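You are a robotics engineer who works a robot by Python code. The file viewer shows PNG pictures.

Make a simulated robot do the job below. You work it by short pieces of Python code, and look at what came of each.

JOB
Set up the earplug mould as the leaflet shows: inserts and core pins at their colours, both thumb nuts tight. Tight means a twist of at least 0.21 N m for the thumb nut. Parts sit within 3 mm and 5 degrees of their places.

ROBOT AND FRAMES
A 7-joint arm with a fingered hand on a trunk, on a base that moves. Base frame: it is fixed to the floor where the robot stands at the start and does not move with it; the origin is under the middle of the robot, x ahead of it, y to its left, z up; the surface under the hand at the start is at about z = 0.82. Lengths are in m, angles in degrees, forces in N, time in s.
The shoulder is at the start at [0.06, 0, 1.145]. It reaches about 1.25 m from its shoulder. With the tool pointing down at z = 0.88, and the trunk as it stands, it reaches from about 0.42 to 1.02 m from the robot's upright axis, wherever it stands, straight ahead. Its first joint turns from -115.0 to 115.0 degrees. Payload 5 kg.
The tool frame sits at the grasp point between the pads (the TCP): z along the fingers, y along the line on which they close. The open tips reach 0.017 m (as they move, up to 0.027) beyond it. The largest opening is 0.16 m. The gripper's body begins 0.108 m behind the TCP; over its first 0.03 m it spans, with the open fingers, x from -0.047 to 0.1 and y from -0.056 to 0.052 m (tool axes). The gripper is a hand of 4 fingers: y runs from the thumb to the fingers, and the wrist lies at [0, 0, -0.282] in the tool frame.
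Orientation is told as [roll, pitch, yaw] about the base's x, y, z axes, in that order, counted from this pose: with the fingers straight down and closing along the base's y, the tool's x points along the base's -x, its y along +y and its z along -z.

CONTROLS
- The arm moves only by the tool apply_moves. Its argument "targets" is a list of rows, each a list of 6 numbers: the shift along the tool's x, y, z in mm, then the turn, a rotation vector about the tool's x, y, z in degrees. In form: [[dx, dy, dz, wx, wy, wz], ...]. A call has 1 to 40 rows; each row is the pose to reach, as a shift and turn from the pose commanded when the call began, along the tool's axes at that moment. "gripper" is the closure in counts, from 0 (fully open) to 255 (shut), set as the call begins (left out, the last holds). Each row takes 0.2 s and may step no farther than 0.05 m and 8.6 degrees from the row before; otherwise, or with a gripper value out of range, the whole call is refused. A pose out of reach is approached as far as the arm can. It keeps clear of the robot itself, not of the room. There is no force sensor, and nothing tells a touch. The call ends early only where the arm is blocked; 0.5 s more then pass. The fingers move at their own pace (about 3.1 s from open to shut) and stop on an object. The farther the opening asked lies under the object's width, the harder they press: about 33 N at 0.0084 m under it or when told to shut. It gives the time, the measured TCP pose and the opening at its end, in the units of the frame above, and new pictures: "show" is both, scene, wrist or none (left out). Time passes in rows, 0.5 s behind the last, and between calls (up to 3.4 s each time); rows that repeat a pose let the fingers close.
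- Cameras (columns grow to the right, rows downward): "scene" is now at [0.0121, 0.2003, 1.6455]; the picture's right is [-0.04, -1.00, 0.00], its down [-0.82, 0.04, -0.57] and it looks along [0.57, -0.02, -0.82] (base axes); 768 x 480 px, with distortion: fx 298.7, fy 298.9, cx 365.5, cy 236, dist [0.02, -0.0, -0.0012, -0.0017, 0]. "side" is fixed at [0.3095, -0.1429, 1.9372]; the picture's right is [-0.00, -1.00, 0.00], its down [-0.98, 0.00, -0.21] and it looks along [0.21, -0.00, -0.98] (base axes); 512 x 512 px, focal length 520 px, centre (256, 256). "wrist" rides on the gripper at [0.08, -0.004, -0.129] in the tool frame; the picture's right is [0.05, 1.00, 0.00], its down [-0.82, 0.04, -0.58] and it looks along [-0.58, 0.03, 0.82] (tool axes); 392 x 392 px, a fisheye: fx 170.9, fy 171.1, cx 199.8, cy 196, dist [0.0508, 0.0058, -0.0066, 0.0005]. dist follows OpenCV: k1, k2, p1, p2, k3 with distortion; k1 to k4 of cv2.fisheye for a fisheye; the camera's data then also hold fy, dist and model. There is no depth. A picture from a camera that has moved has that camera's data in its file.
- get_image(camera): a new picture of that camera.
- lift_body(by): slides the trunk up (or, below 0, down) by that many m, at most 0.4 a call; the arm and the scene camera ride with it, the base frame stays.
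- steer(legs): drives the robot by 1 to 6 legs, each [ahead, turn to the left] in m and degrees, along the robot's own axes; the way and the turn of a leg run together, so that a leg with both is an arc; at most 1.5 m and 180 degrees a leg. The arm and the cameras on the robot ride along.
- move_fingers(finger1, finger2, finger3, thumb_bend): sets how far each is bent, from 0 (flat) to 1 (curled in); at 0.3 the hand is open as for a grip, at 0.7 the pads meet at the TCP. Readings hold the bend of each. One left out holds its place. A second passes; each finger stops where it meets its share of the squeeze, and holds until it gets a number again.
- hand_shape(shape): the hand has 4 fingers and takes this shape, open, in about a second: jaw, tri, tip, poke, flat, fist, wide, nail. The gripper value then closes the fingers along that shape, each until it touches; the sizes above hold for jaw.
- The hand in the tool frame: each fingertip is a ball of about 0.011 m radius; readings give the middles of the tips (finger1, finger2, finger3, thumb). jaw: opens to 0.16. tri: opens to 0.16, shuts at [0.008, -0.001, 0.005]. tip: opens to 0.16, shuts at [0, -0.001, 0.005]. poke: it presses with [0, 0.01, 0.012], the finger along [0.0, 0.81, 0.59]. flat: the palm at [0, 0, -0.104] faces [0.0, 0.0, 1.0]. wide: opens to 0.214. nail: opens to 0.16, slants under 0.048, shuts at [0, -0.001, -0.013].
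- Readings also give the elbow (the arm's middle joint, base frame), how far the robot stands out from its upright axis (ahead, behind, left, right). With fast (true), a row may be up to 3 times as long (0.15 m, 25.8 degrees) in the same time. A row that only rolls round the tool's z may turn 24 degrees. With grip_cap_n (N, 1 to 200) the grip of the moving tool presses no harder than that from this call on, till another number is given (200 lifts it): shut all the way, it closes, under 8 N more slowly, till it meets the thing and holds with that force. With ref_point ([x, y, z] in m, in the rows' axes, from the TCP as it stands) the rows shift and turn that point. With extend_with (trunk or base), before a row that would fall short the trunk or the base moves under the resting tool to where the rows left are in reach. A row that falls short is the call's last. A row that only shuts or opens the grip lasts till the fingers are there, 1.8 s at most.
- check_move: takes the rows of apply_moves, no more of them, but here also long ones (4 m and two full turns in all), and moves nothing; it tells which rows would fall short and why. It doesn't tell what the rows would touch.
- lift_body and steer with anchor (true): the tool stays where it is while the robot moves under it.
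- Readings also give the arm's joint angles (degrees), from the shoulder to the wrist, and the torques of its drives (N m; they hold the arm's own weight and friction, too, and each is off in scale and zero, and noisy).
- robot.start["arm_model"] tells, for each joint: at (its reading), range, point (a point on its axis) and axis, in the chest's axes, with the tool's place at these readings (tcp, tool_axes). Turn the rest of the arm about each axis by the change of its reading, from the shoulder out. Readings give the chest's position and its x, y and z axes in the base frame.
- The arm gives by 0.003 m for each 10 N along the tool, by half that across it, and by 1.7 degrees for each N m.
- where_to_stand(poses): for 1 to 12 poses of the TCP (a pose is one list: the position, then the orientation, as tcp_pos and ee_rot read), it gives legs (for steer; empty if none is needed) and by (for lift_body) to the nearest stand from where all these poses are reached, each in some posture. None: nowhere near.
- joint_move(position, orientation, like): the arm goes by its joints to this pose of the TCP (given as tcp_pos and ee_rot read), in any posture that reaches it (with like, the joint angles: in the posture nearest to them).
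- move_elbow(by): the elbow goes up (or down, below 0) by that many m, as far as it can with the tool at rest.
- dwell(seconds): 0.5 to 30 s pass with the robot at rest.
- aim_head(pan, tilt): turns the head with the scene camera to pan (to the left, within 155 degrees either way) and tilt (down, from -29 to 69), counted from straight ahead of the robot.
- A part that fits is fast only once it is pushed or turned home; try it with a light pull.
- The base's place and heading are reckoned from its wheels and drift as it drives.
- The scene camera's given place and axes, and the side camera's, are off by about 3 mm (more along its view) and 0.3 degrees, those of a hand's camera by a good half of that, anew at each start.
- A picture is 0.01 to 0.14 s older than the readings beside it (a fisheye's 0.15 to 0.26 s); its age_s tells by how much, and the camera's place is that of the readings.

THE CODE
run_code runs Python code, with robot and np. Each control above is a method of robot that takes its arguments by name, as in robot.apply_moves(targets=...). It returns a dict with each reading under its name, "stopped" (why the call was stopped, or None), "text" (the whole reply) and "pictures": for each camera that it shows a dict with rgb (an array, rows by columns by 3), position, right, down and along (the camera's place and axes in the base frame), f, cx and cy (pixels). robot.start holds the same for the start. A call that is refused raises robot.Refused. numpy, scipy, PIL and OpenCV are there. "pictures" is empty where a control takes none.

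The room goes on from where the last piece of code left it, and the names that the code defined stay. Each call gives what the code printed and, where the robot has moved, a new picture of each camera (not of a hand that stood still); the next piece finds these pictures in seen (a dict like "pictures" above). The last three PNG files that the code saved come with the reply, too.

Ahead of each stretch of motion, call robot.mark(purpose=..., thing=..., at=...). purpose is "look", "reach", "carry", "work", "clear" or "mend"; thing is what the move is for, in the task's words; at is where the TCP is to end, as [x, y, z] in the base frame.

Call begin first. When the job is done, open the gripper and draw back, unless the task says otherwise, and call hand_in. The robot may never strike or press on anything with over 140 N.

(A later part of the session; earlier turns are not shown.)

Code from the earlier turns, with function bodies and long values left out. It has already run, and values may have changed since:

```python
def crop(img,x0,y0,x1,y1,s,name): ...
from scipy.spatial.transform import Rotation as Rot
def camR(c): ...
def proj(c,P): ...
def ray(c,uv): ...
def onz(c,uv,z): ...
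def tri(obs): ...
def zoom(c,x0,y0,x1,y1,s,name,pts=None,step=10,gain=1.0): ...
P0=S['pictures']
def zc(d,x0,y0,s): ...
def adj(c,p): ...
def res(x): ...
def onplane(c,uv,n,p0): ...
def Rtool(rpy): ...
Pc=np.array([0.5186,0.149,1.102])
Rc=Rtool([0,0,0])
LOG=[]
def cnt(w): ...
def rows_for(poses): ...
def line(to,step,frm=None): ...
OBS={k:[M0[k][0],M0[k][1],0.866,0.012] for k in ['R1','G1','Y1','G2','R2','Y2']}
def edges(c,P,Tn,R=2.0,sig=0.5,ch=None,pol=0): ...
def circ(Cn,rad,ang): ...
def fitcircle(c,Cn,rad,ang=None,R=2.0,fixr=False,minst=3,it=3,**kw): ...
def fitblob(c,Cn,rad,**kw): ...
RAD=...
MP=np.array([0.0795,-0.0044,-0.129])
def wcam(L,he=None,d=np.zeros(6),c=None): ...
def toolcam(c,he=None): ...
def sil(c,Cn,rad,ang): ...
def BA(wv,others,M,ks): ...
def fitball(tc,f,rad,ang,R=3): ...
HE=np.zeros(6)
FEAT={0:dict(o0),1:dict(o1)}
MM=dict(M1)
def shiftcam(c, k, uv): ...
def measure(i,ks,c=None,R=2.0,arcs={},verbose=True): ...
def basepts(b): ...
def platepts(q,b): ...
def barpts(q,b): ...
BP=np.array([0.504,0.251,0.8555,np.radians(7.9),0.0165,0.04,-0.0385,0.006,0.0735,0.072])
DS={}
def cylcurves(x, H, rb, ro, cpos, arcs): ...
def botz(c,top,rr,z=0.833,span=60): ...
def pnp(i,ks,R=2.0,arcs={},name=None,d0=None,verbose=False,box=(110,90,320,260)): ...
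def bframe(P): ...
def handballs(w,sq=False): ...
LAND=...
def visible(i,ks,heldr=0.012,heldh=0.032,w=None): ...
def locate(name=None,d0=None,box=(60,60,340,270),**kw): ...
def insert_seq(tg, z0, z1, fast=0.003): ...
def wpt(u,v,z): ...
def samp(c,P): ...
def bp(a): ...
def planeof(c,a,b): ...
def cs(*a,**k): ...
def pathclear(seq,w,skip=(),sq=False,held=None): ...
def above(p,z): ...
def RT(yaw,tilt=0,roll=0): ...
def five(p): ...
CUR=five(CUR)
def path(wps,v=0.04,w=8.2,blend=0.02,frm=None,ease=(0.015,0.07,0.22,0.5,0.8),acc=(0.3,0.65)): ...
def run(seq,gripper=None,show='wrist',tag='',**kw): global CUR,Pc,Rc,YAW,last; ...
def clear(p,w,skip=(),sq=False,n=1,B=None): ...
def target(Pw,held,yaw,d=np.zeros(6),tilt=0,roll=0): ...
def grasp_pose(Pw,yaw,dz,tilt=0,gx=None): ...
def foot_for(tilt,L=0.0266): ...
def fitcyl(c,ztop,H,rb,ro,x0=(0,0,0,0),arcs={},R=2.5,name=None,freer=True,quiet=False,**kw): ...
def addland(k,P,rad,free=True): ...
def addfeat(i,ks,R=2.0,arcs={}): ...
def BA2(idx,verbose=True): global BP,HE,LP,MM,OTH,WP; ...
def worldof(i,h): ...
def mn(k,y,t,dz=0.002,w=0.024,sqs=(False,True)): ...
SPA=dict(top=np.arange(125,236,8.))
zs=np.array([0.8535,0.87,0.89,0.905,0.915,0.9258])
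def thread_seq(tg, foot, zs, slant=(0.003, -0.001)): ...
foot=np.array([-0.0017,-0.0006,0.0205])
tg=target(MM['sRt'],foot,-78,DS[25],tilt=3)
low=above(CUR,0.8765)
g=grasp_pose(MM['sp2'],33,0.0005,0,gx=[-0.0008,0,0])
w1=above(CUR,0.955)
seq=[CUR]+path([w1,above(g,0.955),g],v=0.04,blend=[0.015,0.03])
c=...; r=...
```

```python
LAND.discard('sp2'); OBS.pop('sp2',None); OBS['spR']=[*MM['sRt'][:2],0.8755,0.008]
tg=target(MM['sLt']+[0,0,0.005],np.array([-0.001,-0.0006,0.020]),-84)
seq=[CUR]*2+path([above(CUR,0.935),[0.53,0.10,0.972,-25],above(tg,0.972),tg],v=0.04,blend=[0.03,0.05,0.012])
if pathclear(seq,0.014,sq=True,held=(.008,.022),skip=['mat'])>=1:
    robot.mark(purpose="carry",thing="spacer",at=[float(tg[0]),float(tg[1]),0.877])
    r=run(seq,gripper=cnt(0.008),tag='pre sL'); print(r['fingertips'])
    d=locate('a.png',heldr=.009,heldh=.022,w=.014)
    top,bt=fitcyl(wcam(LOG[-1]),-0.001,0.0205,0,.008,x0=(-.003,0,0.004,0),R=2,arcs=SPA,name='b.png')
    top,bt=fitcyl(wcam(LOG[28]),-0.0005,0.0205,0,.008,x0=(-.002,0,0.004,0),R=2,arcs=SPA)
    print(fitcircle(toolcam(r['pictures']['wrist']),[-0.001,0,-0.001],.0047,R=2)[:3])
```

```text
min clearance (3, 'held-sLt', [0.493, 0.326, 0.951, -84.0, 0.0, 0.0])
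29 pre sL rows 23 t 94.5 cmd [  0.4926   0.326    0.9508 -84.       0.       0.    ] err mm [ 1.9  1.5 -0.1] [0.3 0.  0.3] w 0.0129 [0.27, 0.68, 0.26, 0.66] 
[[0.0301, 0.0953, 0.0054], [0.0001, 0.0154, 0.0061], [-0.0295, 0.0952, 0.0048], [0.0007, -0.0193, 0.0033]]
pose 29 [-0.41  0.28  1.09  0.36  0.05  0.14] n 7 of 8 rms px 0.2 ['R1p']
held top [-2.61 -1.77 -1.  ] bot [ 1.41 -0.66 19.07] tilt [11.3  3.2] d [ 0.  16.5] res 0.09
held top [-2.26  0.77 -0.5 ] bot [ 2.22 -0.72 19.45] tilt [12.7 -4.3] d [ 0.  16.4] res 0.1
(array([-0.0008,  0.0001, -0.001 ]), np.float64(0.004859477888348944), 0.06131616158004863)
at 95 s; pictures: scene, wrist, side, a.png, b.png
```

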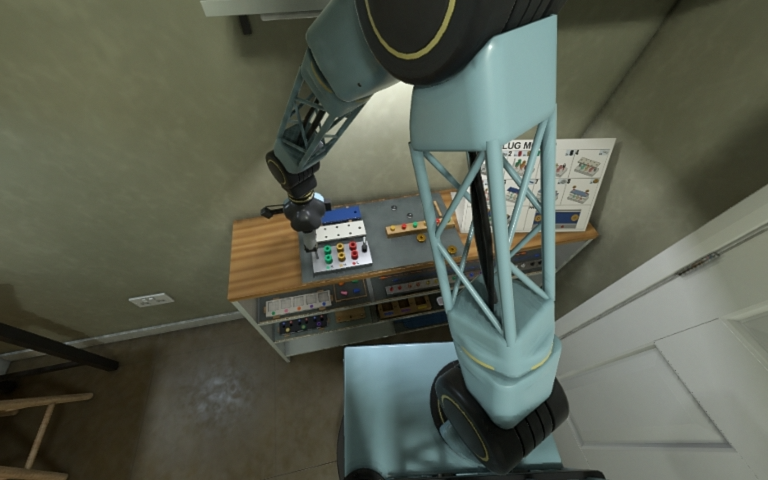

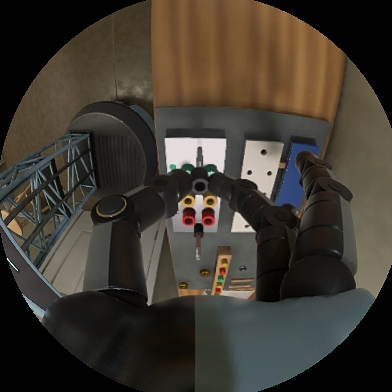

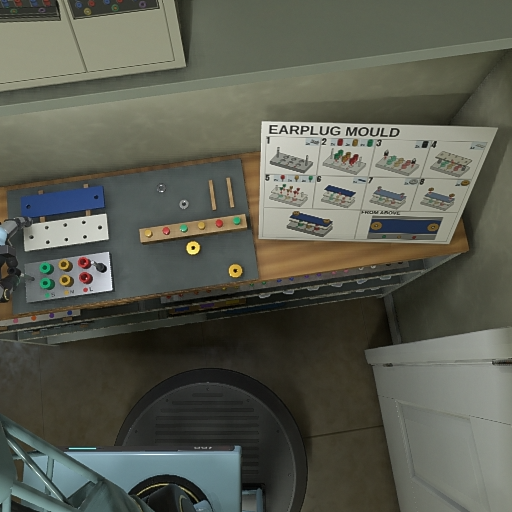

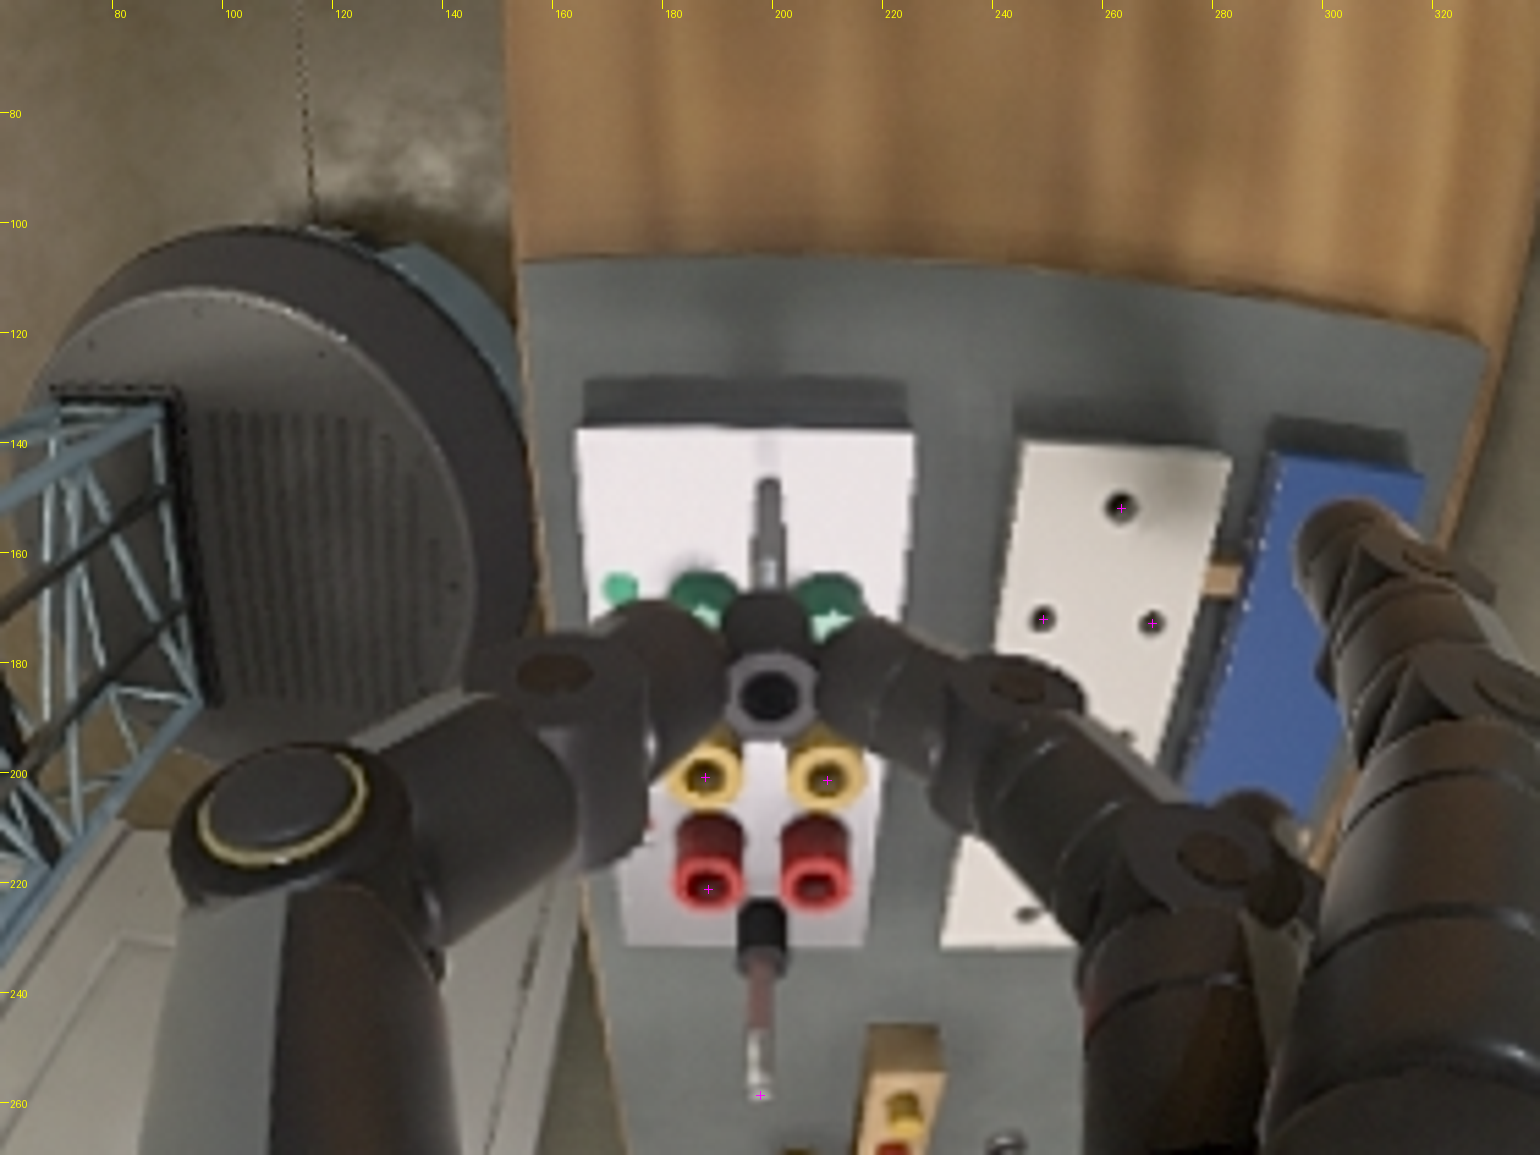

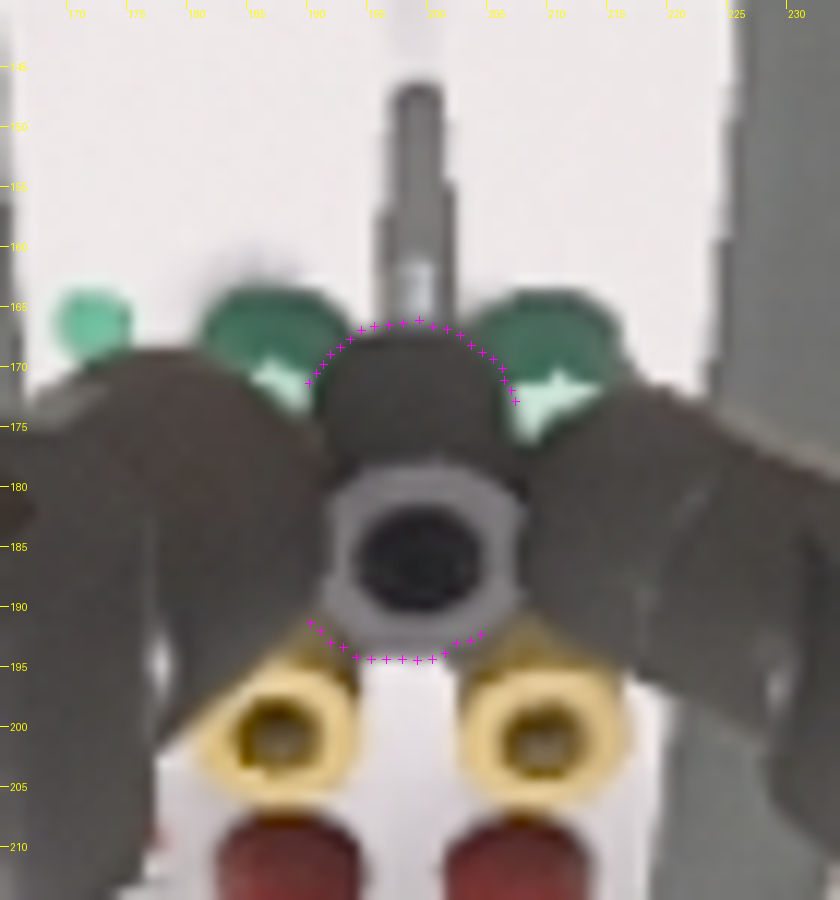

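```python
for i in (17,18,19,22,23): FEAT[i].pop('fL',None)
IDX=[0,1,2,4,5,6,7,8,9,10,12,13,15,17,18,20,22,25,26,29]
BA2(IDX)
for k,s_ in(('R1p','bL'),('R2p','fL'),('Y1p','bM'),('Y2p','fM'),('G2p','fS'),('G1p','bS')): print(k,(MM[k]-MM[s_])*1e3)
c=wcam(LOG[29],d=DS[29]); zs=np.array([0.8535,0.87,0.89,0.905,0.915,0.9258])
zoom(c,180,135,220,200,14,'c.png',gain=1.5,step=5,pts=np.vstack([proj(c,np.c_[np.tile(MM['sLt'][:2],(6,1)),zs]),proj(c,circ([*MM['sLt'][:2],BP[2]],.0035,np.arange(0,360,30.))[0])]))
foot=np.array([-0.0007,-0.0005,0.0198]); print('foot vs stud',(worldof(29,foot)-MM['sLt'])*1e3)
```

```text
HE [-0.9449  0.0602  1.1004 -0.1148 -0.1065 -0.2519] rms 0.6274461815165603
BP [ 0.5032  0.2517  0.8536  0.1474  0.0165  0.04   -0.0388  0.0061  0.0739  0.0724] 8.446644769199079
WP [0.5956 0.2643 0.8515 0.145 ] 8.307322277168911 LP [0.6642 0.277  0.8516 0.1427] 8.178832489846917
22 [ 0.3399 -0.2618 -0.3487 -0.0224 -0.2032 -0.041 ]
25 [ 0.0141 -0.8317 -0.3756 -0.1572 -0.0039  0.4396]
26 [-0.2196 -0.1712 -0.2781 -0.2313  0.0347 -0.0895]
29 [0.1562 0.6207 0.4544 0.1327 0.0008 0.1393]
R1p [-0.5026  0.2369 21.9835]
R2p [ 0.3019  0.197  21.9761]
Y1p [ 0.5553  0.3801 21.9372]
Y2p [ 0.4108  0.4634 21.9267]
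G2p [-0.1173  0.7211 21.9342]
G1p [-0.3951 -0.604  21.9714]
foot vs stud [0.0461 1.0235 5.4993]
at 95 s; pictures: c.png
```

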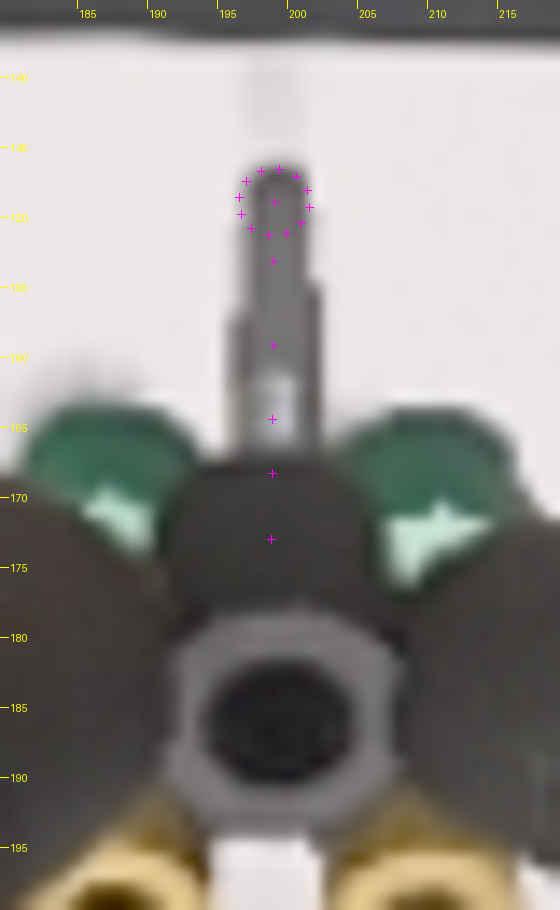

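```python
tg=target(MM['sLt'],foot,-84,DS[29]); tg[2]-=DS[29][2]*0.5
r=run(thread_seq(tg,foot,[0.003,0.001,-0.001,-0.004,-0.008,-0.012],slant=(0.002,-0.0005)),tag='on sL')
a=fitcircle(toolcam(r['pictures']['wrist']),[-0.001,0,-0.001],.0047,R=2.5); print(a[:3])
zoom(wcam(LOG[-1]),165,140,235,215,10,'a.png',gain=1.5)
if abs(a[0][0]+0.0008)<0.0015 and a[2]<0.15 and abs(r['tcp_pos'][2]-Pc[2])<0.002:
    r=run(path([above(CUR,0.8755)],v=0.014,ease=(0.1,0.4,0.75),acc=(0.6,)),tag='down sL')
    zoom(wcam(LOG[-1]),150,130,250,215,8,'b.png',gain=1.6)
```

```text
30 on sL rows 6 t 96.2 cmd [  0.4926   0.3249   0.9335 -84.       0.       0.    ] err mm [ 0.3 -0.6 -1.3] [-0.2 -0.  -0.1] w 0.0128 [0.27, 0.68, 0.26, 0.66] 
(array([-0.0009, -0.0001, -0.001 ]), np.float64(0.004811121977590953), 0.08160993674509369)
31 down sL rows 7 t 97.9 cmd [  0.4926   0.3249   0.8755 -84.       0.       0.    ] err mm [ 1.7 -2.2  1.5] [-0.2 -0.  -0.1] w 0.0116 [0.27, 0.71, 0.26, 0.67]
at 98 s; pictures: scene, wrist, side, a.png, b.png
```

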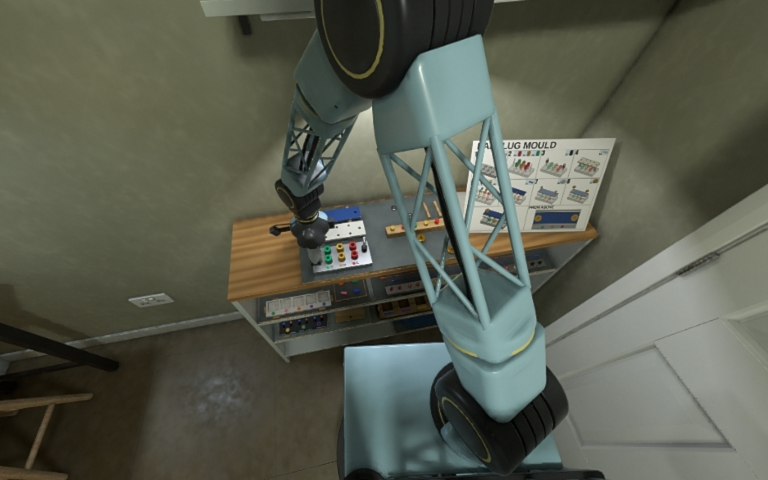

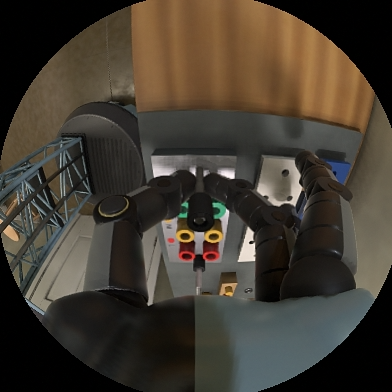

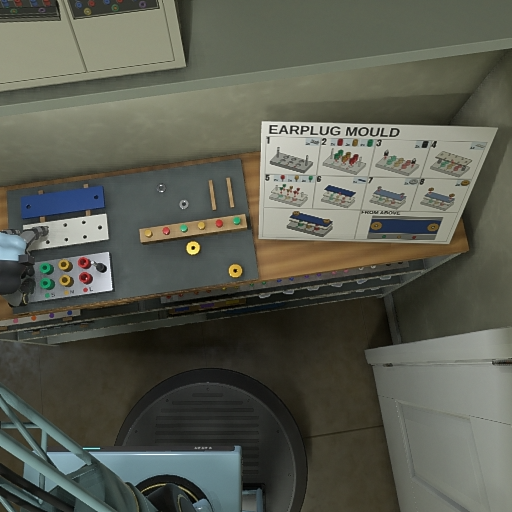

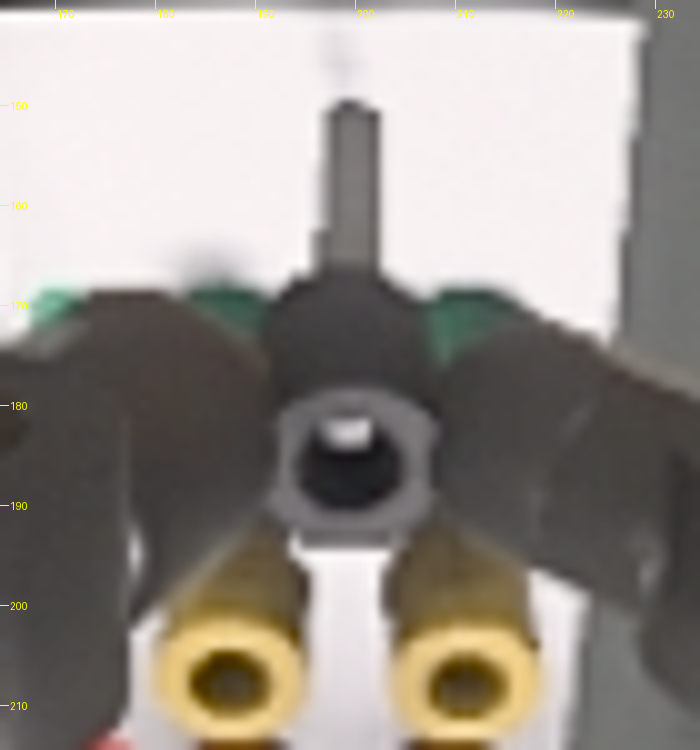

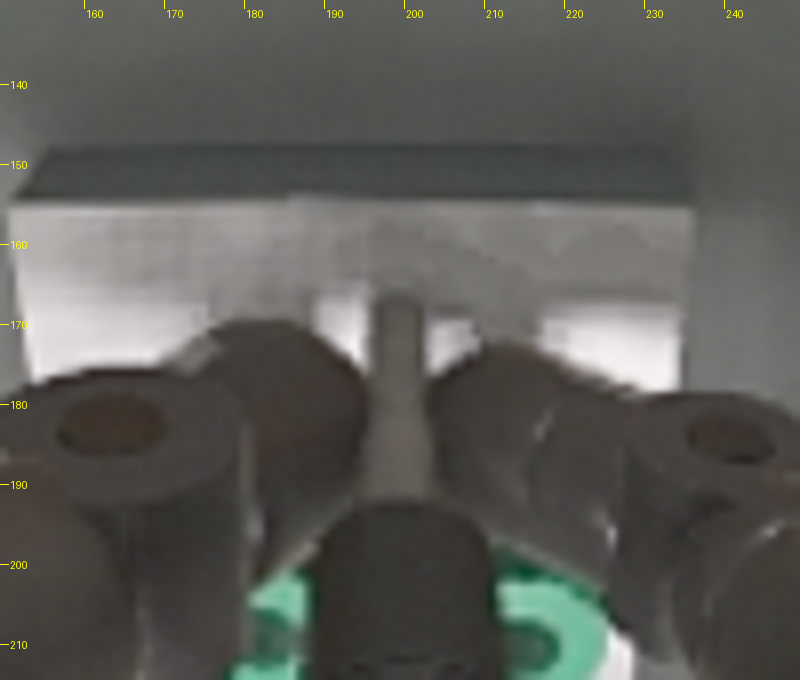

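```python
r=LOG[-1]['r']; print(r['fingertips'],r['joint torques'],LOG[-2]['r']['joint torques'])
d=locate(heldr=.012,heldh=.022,w=.014)
c=wcam(LOG[-1],d=d)
zs=np.arange(0.8535,0.93,0.01)
zoom(c,160,150,240,300,7,'a.png',gain=2.2,step=10,pts=np.vstack([proj(c,np.c_[np.tile(MM['sLt'][:2],(len(zs),1)),zs]),proj(c,circ([*MM['sLt']],.004,np.arange(0,360,30.))[0])]))
print(np.c_[zs,proj(c,np.c_[np.tile(MM['sLt'][:2],(len(zs),1)),zs])])
zoom(seen['scene'],285,215,345,280,14,'b.png',gain=1.6)
zoom(seen['side'],0,235,70,310,12,'c.png',gain=1.6)
```

```text
[[0.0301, 0.0953, 0.0054], [0.0002, 0.0112, 0.0035], [-0.0295, 0.0952, 0.0048], [0.0009, -0.0159, 0.0018]] [-1.39, -28.28, 4.19, -8.71, 0.34, -0.24, -0.18] [-0.25, -29.84, 2.07, -10.67, 0.09, 0.21, -0.31]
pose 31 [-0.21  0.14  0.35 -0.63 -0.59  0.2 ] n 2 of 10 rms px 0.08 ['G1p', 'G2p', 'R1p', 'R2p', 'Y2p', 'dR', 'dY', 'hL']
[[  0.8535 199.3745 172.9295]
 [  0.8635 199.4498 177.9904]
 [  0.8735 199.5336 183.6211]
 [  0.8835 199.6274 189.9114]
 [  0.8935 199.7326 196.967 ]
 [  0.9035 199.8512 204.9123]
 [  0.9135 199.9853 213.8914]
 [  0.9235 200.1375 224.0692]]
at 98 s; pictures: a.png, b.png, c.png
```

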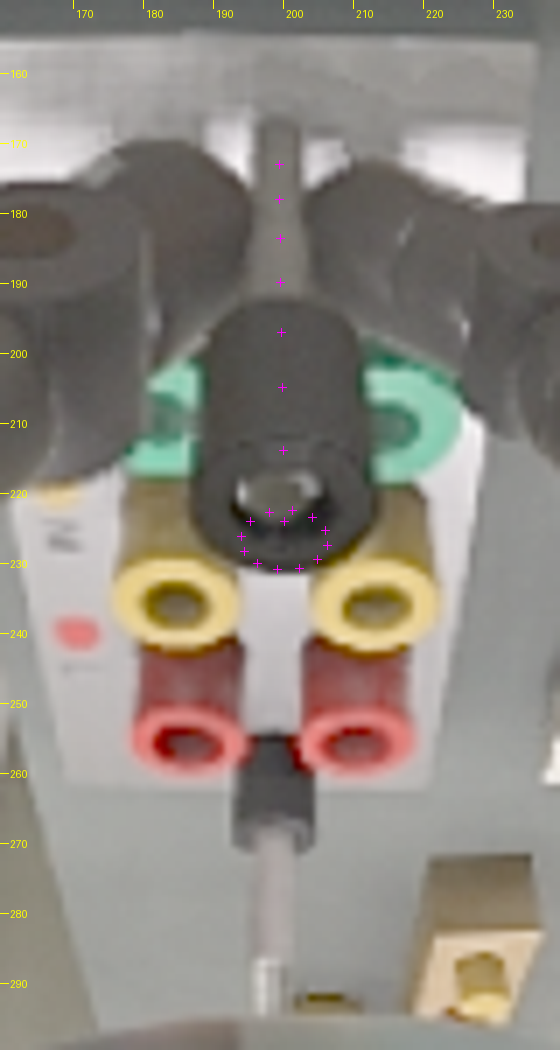

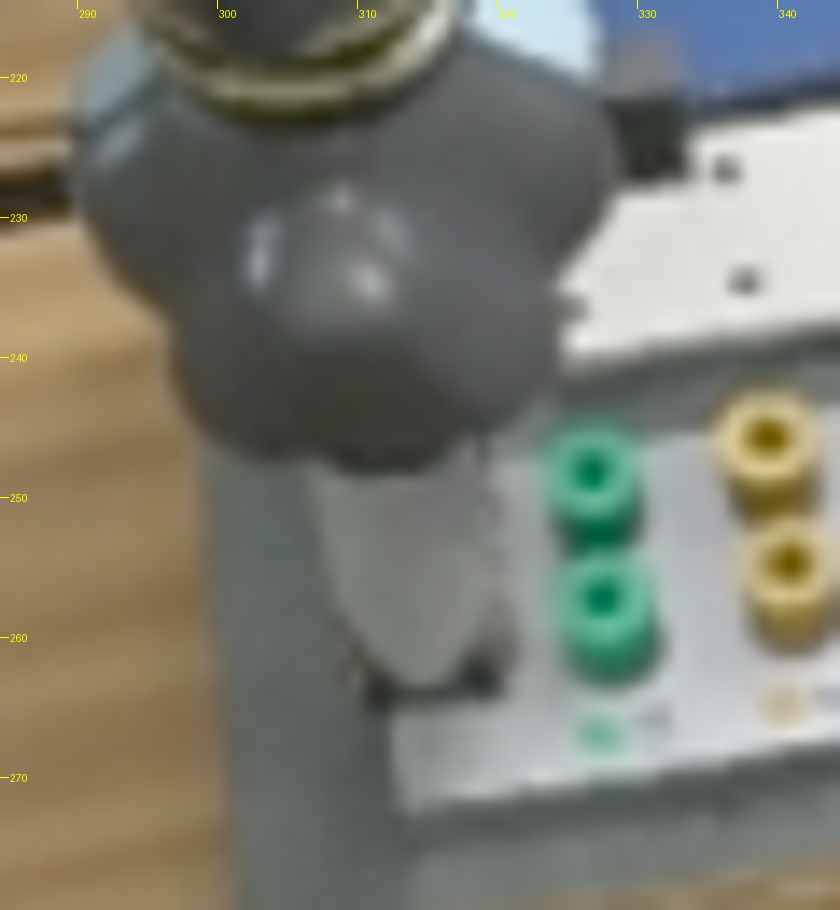

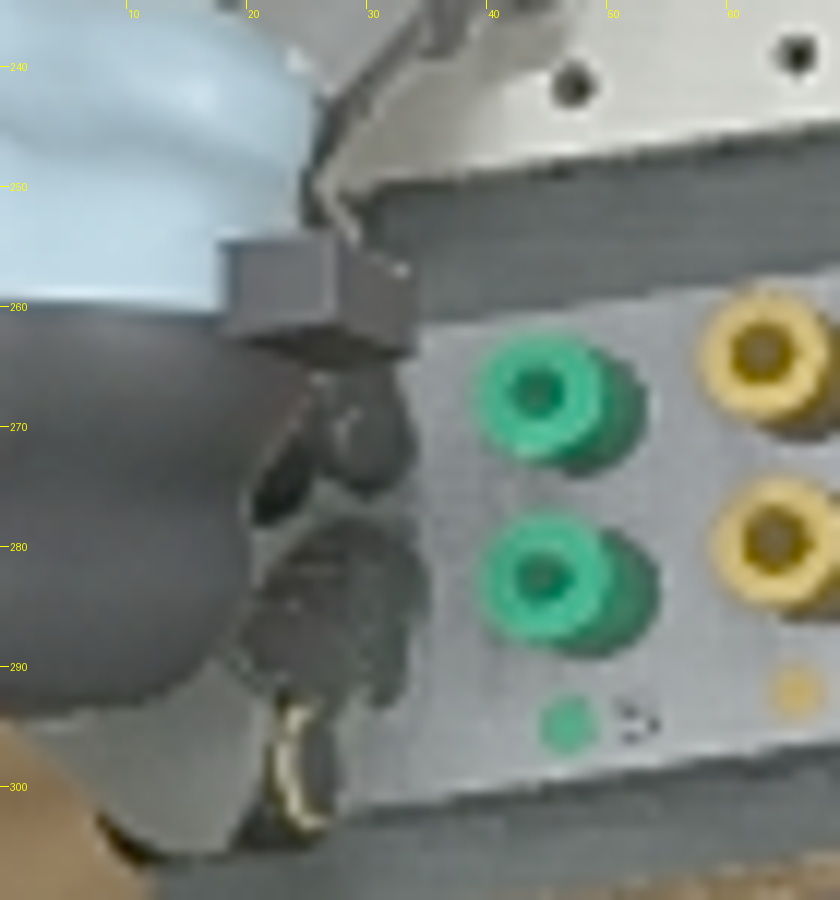

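```python
SIDE=adj(P0['side'],OTH[1]); SCN=adj(P0['scene'],OTH[0])
sN=dict(SIDE,rgb=seen['side']['rgb'])
for k in('dR','dY','dG'):
    a=fitcircle(SIDE,MM[k],.0048,R=1.2); b=fitcircle(sN,MM[k],.0048,R=1.5); print(k,(b[0]-a[0])*1e3,a[2],b[2])
for k in('R1p','R2p','Y1p','Y2p','G1p','G2p'):
    b=fitcircle(sN,MM[k],RAD[k],R=1.5); print(k,(b[0]-MM[k])*1e3,b[2])
c=wcam(LOG[31]); ks=['R1p','R2p','Y1p','Y2p','G1p','G2p','dR','dY','hL','hfS','hbS','blL']
zoom(c,130,130,350,300,7,'a.png',gain=1.5,pts=proj(c,[MM[k] for k in ks]+[wpt(-.048,.09,BP[2]),wpt(.0355,.09,BP[2])]))
print(LOG[31]['r']['text'])
```

```text
dR [-0.0592  0.089   0.    ] 0.044019020004840904 0.03930372805557648
dY [-0.6035  0.1195  0.    ] 0.06551993530238905 0.05622497718539189
dG [-0.3392 -0.3038  0.    ] 0.07235802300942458 0.0758158139515664
R1p [1.4244 1.7943 0.    ] 0.28398543740030896
R2p [0.9667 2.5963 0.    ] 0.2803404890004608
Y1p [-0.6206 -0.1359  0.    ] 0.032856413598902456
Y2p [-0.5917 -0.1908  0.    ] 0.07002188281488535
G1p [-0.6994 -0.2779  0.    ] 0.0367374543963732
G2p [-0.7558 -0.3722  0.    ] 0.08378628782585595
time_s: 97.9
tcp_pos: [0.4943, 0.3227, 0.877]
ee_rot: [0.0, -0.2, -84.1]
grip_width: 0.0116
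shape: tip
bend: [0.27, 0.71, 0.26, 0.67]
fingertips: [[0.0301, 0.0953, 0.0054], [0.0002, 0.0112, 0.0035], [-0.0295, 0.0952, 0.0048], [0.0009, -0.0159, 0.0018]]
joint angles: [-30.4, 31.2, 7.6, 122.0, -8.9, 27.4, 39.0]
joint torques: [-1.39, -28.28, 4.19, -8.71, 0.34, -0.24, -0.18]
elbow: [0.3125, 0.1527, 1.5494]
joints allow a turn about the tool's z of: [200.0, -260.0]
trunk travel left (down, up): [-0.5, 0.49]
robot x, y, heading: [-0.0016, -0.0015, -0.0]
stands out: [0.606, 0.31, 0.43, 0.35]
chest position: [-0.0004, 0.0013, 1.1441]
chest axes: [[1.0, -0.0002, 0.0], [0.0002, 1.0, 0.0], [0.0, 0.0, 1.0]]
head pan, tilt: [-2.5, 55.0]
at 98 s; pictures: a.png
```

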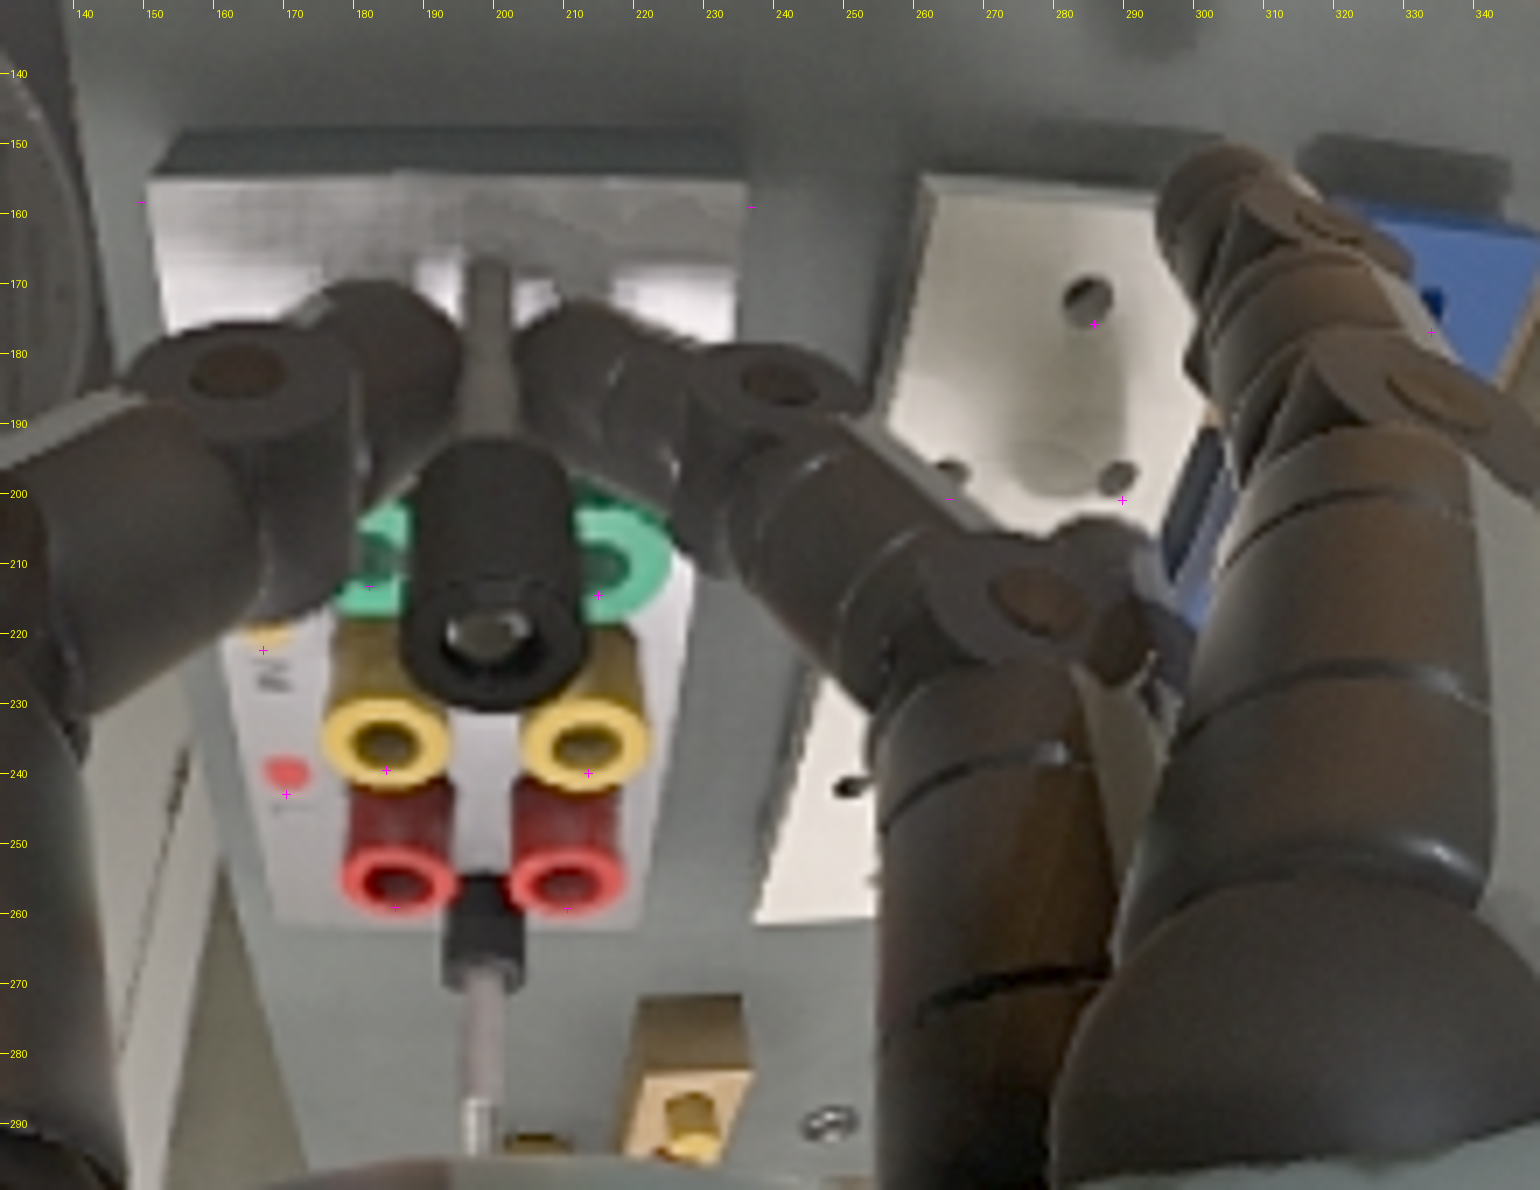

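```python
robot.mark(purpose="mend",thing="spacer",at=[float(CUR[0]),float(CUR[1]),0.9275])
r=run([CUR]+path([above(CUR,0.9275)],v=0.02,ease=(0.03,0.15,0.45,0.8)),gripper=cnt(0.025),tag='up sL')
d=locate(heldr=.009,heldh=.022); c=wcam(LOG[-1],d=d)
zs=np.array([0.8535,0.875,0.905,0.9258])
zoom(c,170,140,230,205,14,'a.png',gain=2,step=5,pts=np.vstack([proj(c,np.c_[np.tile(MM['sLt'][:2],(len(zs),1)),zs]),proj(c,circ([*MM['sLt']],.003,np.arange(0,360,30.))[0])]))
```

```text
32 up sL rows 8 t 100.7 cmd [  0.4926   0.3249   0.9275 -84.       0.       0.    ] err mm [ 1.9 -1.1 -0.8] [-0.2 -0.  -0.1] w 0.0262 [0.01, 0.64, 0.02, 0.63] 
pose 32 [-0.68 -0.37 -2.12 -0.04 -0.01 -0.05] n 8 of 9 rms px 0.05 ['R1p']
at 101 s; pictures: scene, wrist, side, a.png
```

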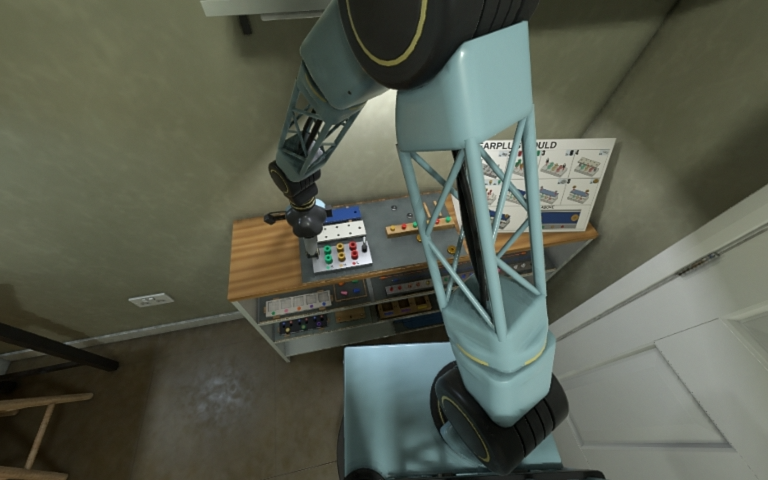

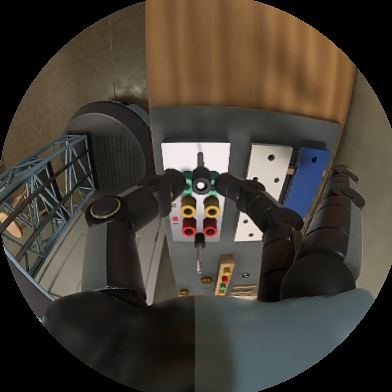

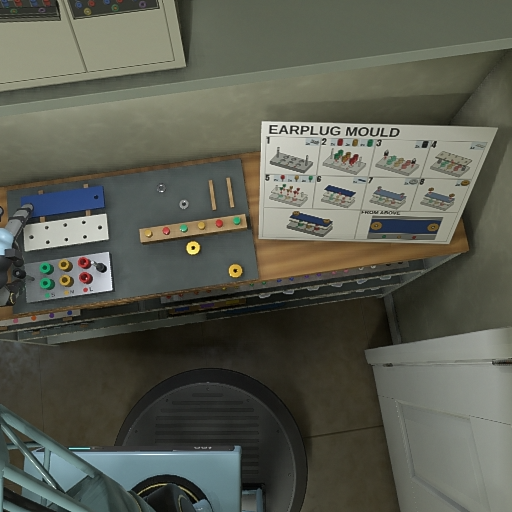

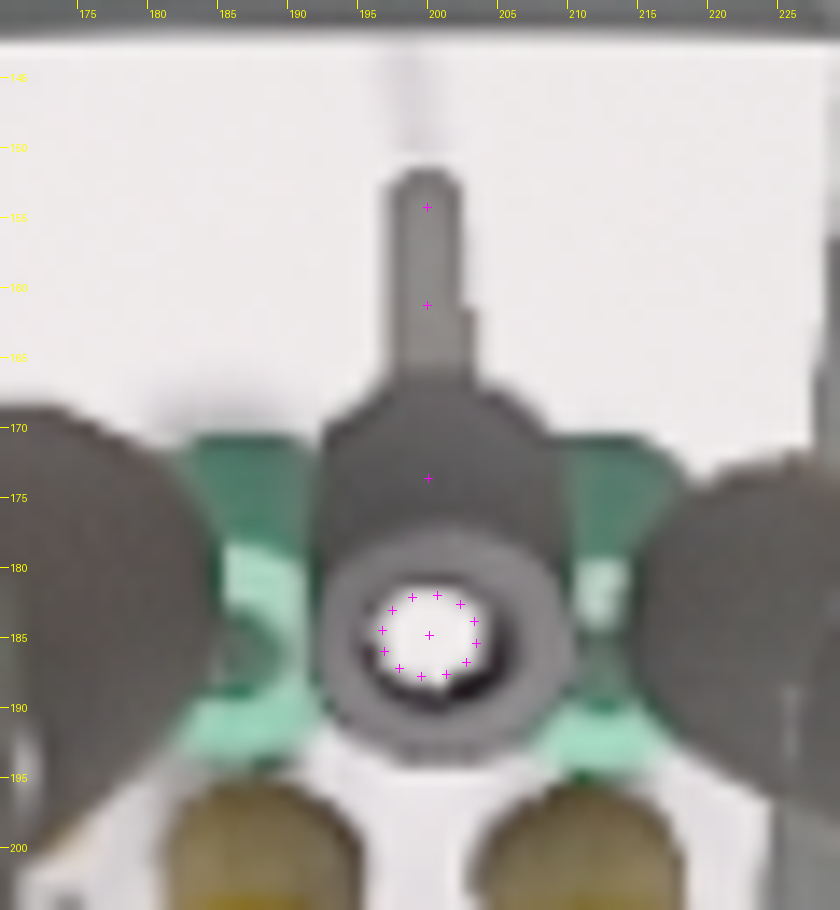

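```python
def intool(i,Pw): return (Rot.from_rotvec(DS[i][3:]).as_matrix()@LOG[i]['R']).T@(np.array(Pw)-LOG[i]['P']-DS[i][:3])
print('stud top in tool',intool(32,MM['sLt'])*1e3, fitcircle(toolcam(c),intool(32,MM['sLt']),.003,R=1)[0]*1e3, fitcircle(toolcam(c),[0,0.001,-0.001],.0081,R=1.2,ang=np.r_[np.arange(-50,51,10.),np.arange(140,221,10.)])[:3])
g=CUR.copy(); g[5]=-1.8; g[:3]+=Rc@np.array([0,0.0005,0])
r=run([g]*4,gripper=cnt(0.008),tag='regrip sp')
d=locate(heldr=.009,heldh=.022,d0=DS[32]); c=wcam(LOG[-1],d=d)
zoom(c,170,140,230,205,14,'a.png',gain=2,step=5,pts=np.vstack([proj(c,np.c_[np.tile(MM['sLt'][:2],(len(zs),1)),zs]),proj(c,circ([*MM['sLt']],.003,np.arange(0,360,30.))[0])]))
```

```text
stud top in tool [ 0.2468  0.4451 -0.5842] [ 0.2285  0.4685 -0.5842] (array([-0.0008,  0.0013, -0.001 ]), np.float64(0.008807096933306774), 0.052975828225083565)
33 regrip sp rows 4 t 102.0 cmd [  0.4931   0.325    0.9275 -84.       0.      -1.8   ] err mm [ 1.3 -0.8 -0.3] [ 0.1  0.3 -0.3] w 0.0157 [0.1, 0.68, 0.1, 0.66] 
pose 33 [-0.13  0.01 -0.87  0.06  0.17 -0.05] n 10 of 10 rms px 0.12 []
at 102 s; pictures: scene, wrist, side, a.png
```

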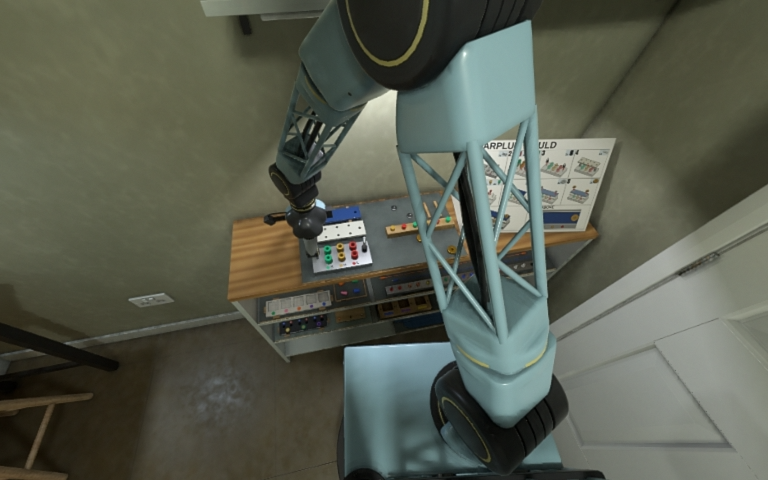

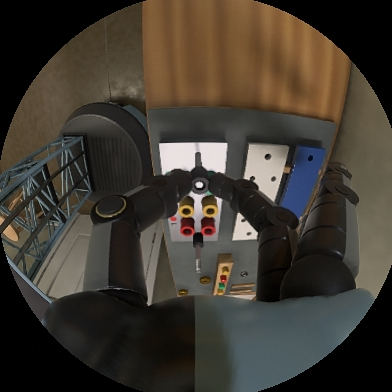

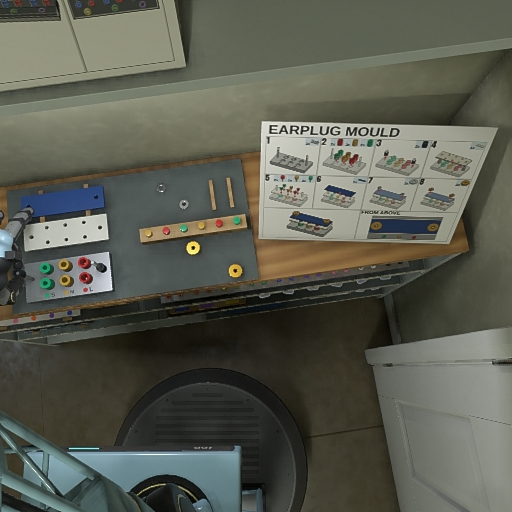

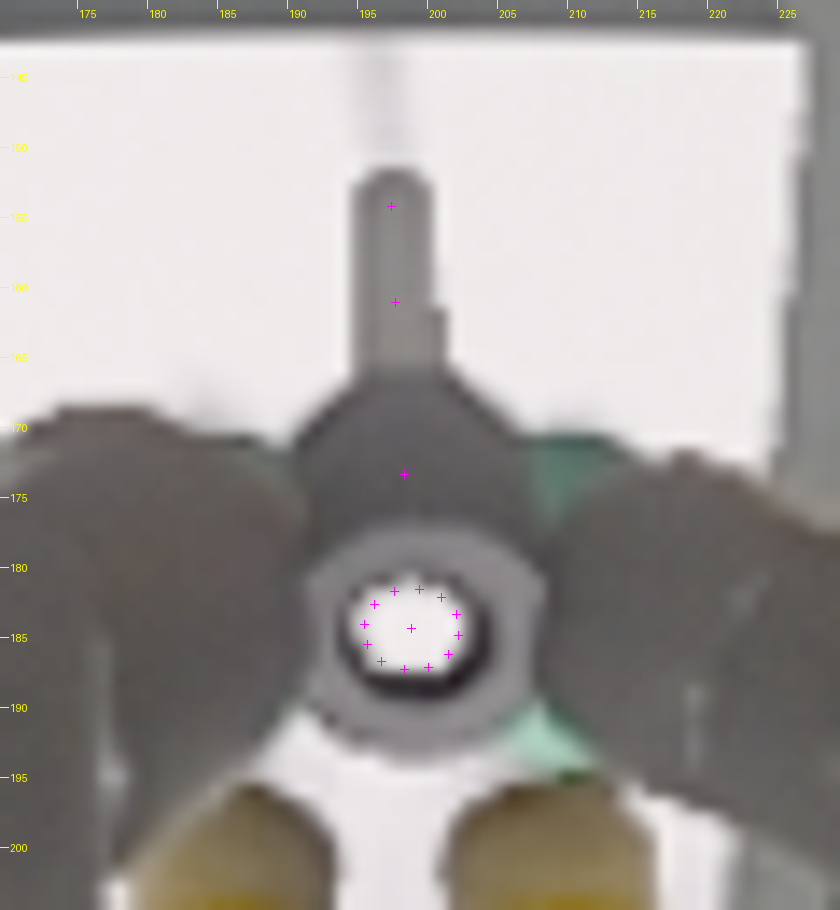

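```python
b=CUR.copy(); seq=[]
for dz,dx in((0.0005,0.0006),(0.0012,0.0006),(0.002,-0.0004),(0.003,0),(0.0045,0.0002),(0.006,0.0002)):
    p=b.copy(); p[2]-=dz; p[:3]+=RT(b[3])@np.array([dx,0,0]); seq.append(p)
r=run(seq,tag='ease sp')
d=locate(heldr=.009,heldh=.022,d0=DS[33]); c=wcam(LOG[-1],d=d)
zoom(c,170,140,230,205,14,'a.png',gain=2,step=5,pts=np.vstack([proj(c,np.c_[np.tile(MM['sLt'][:2],(len(zs),1)),zs]),proj(c,circ([*MM['sLt']],.003,np.arange(0,360,30.))[0])]))
```

```text
34 ease sp rows 6 t 103.7 cmd [  0.4931   0.3252   0.9215 -84.       0.      -1.8   ] err mm [ 2.1 -0.9 -0.7] [ 0.  -0.2 -0.3] w 0.016 [0.16, 0.68, 0.26, 0.66] 
pose 34 [ 0.01 -0.11  0.58  0.18 -0.11 -0.08] n 8 of 8 rms px 0.07 []
at 104 s; pictures: scene, wrist, side, a.png
```

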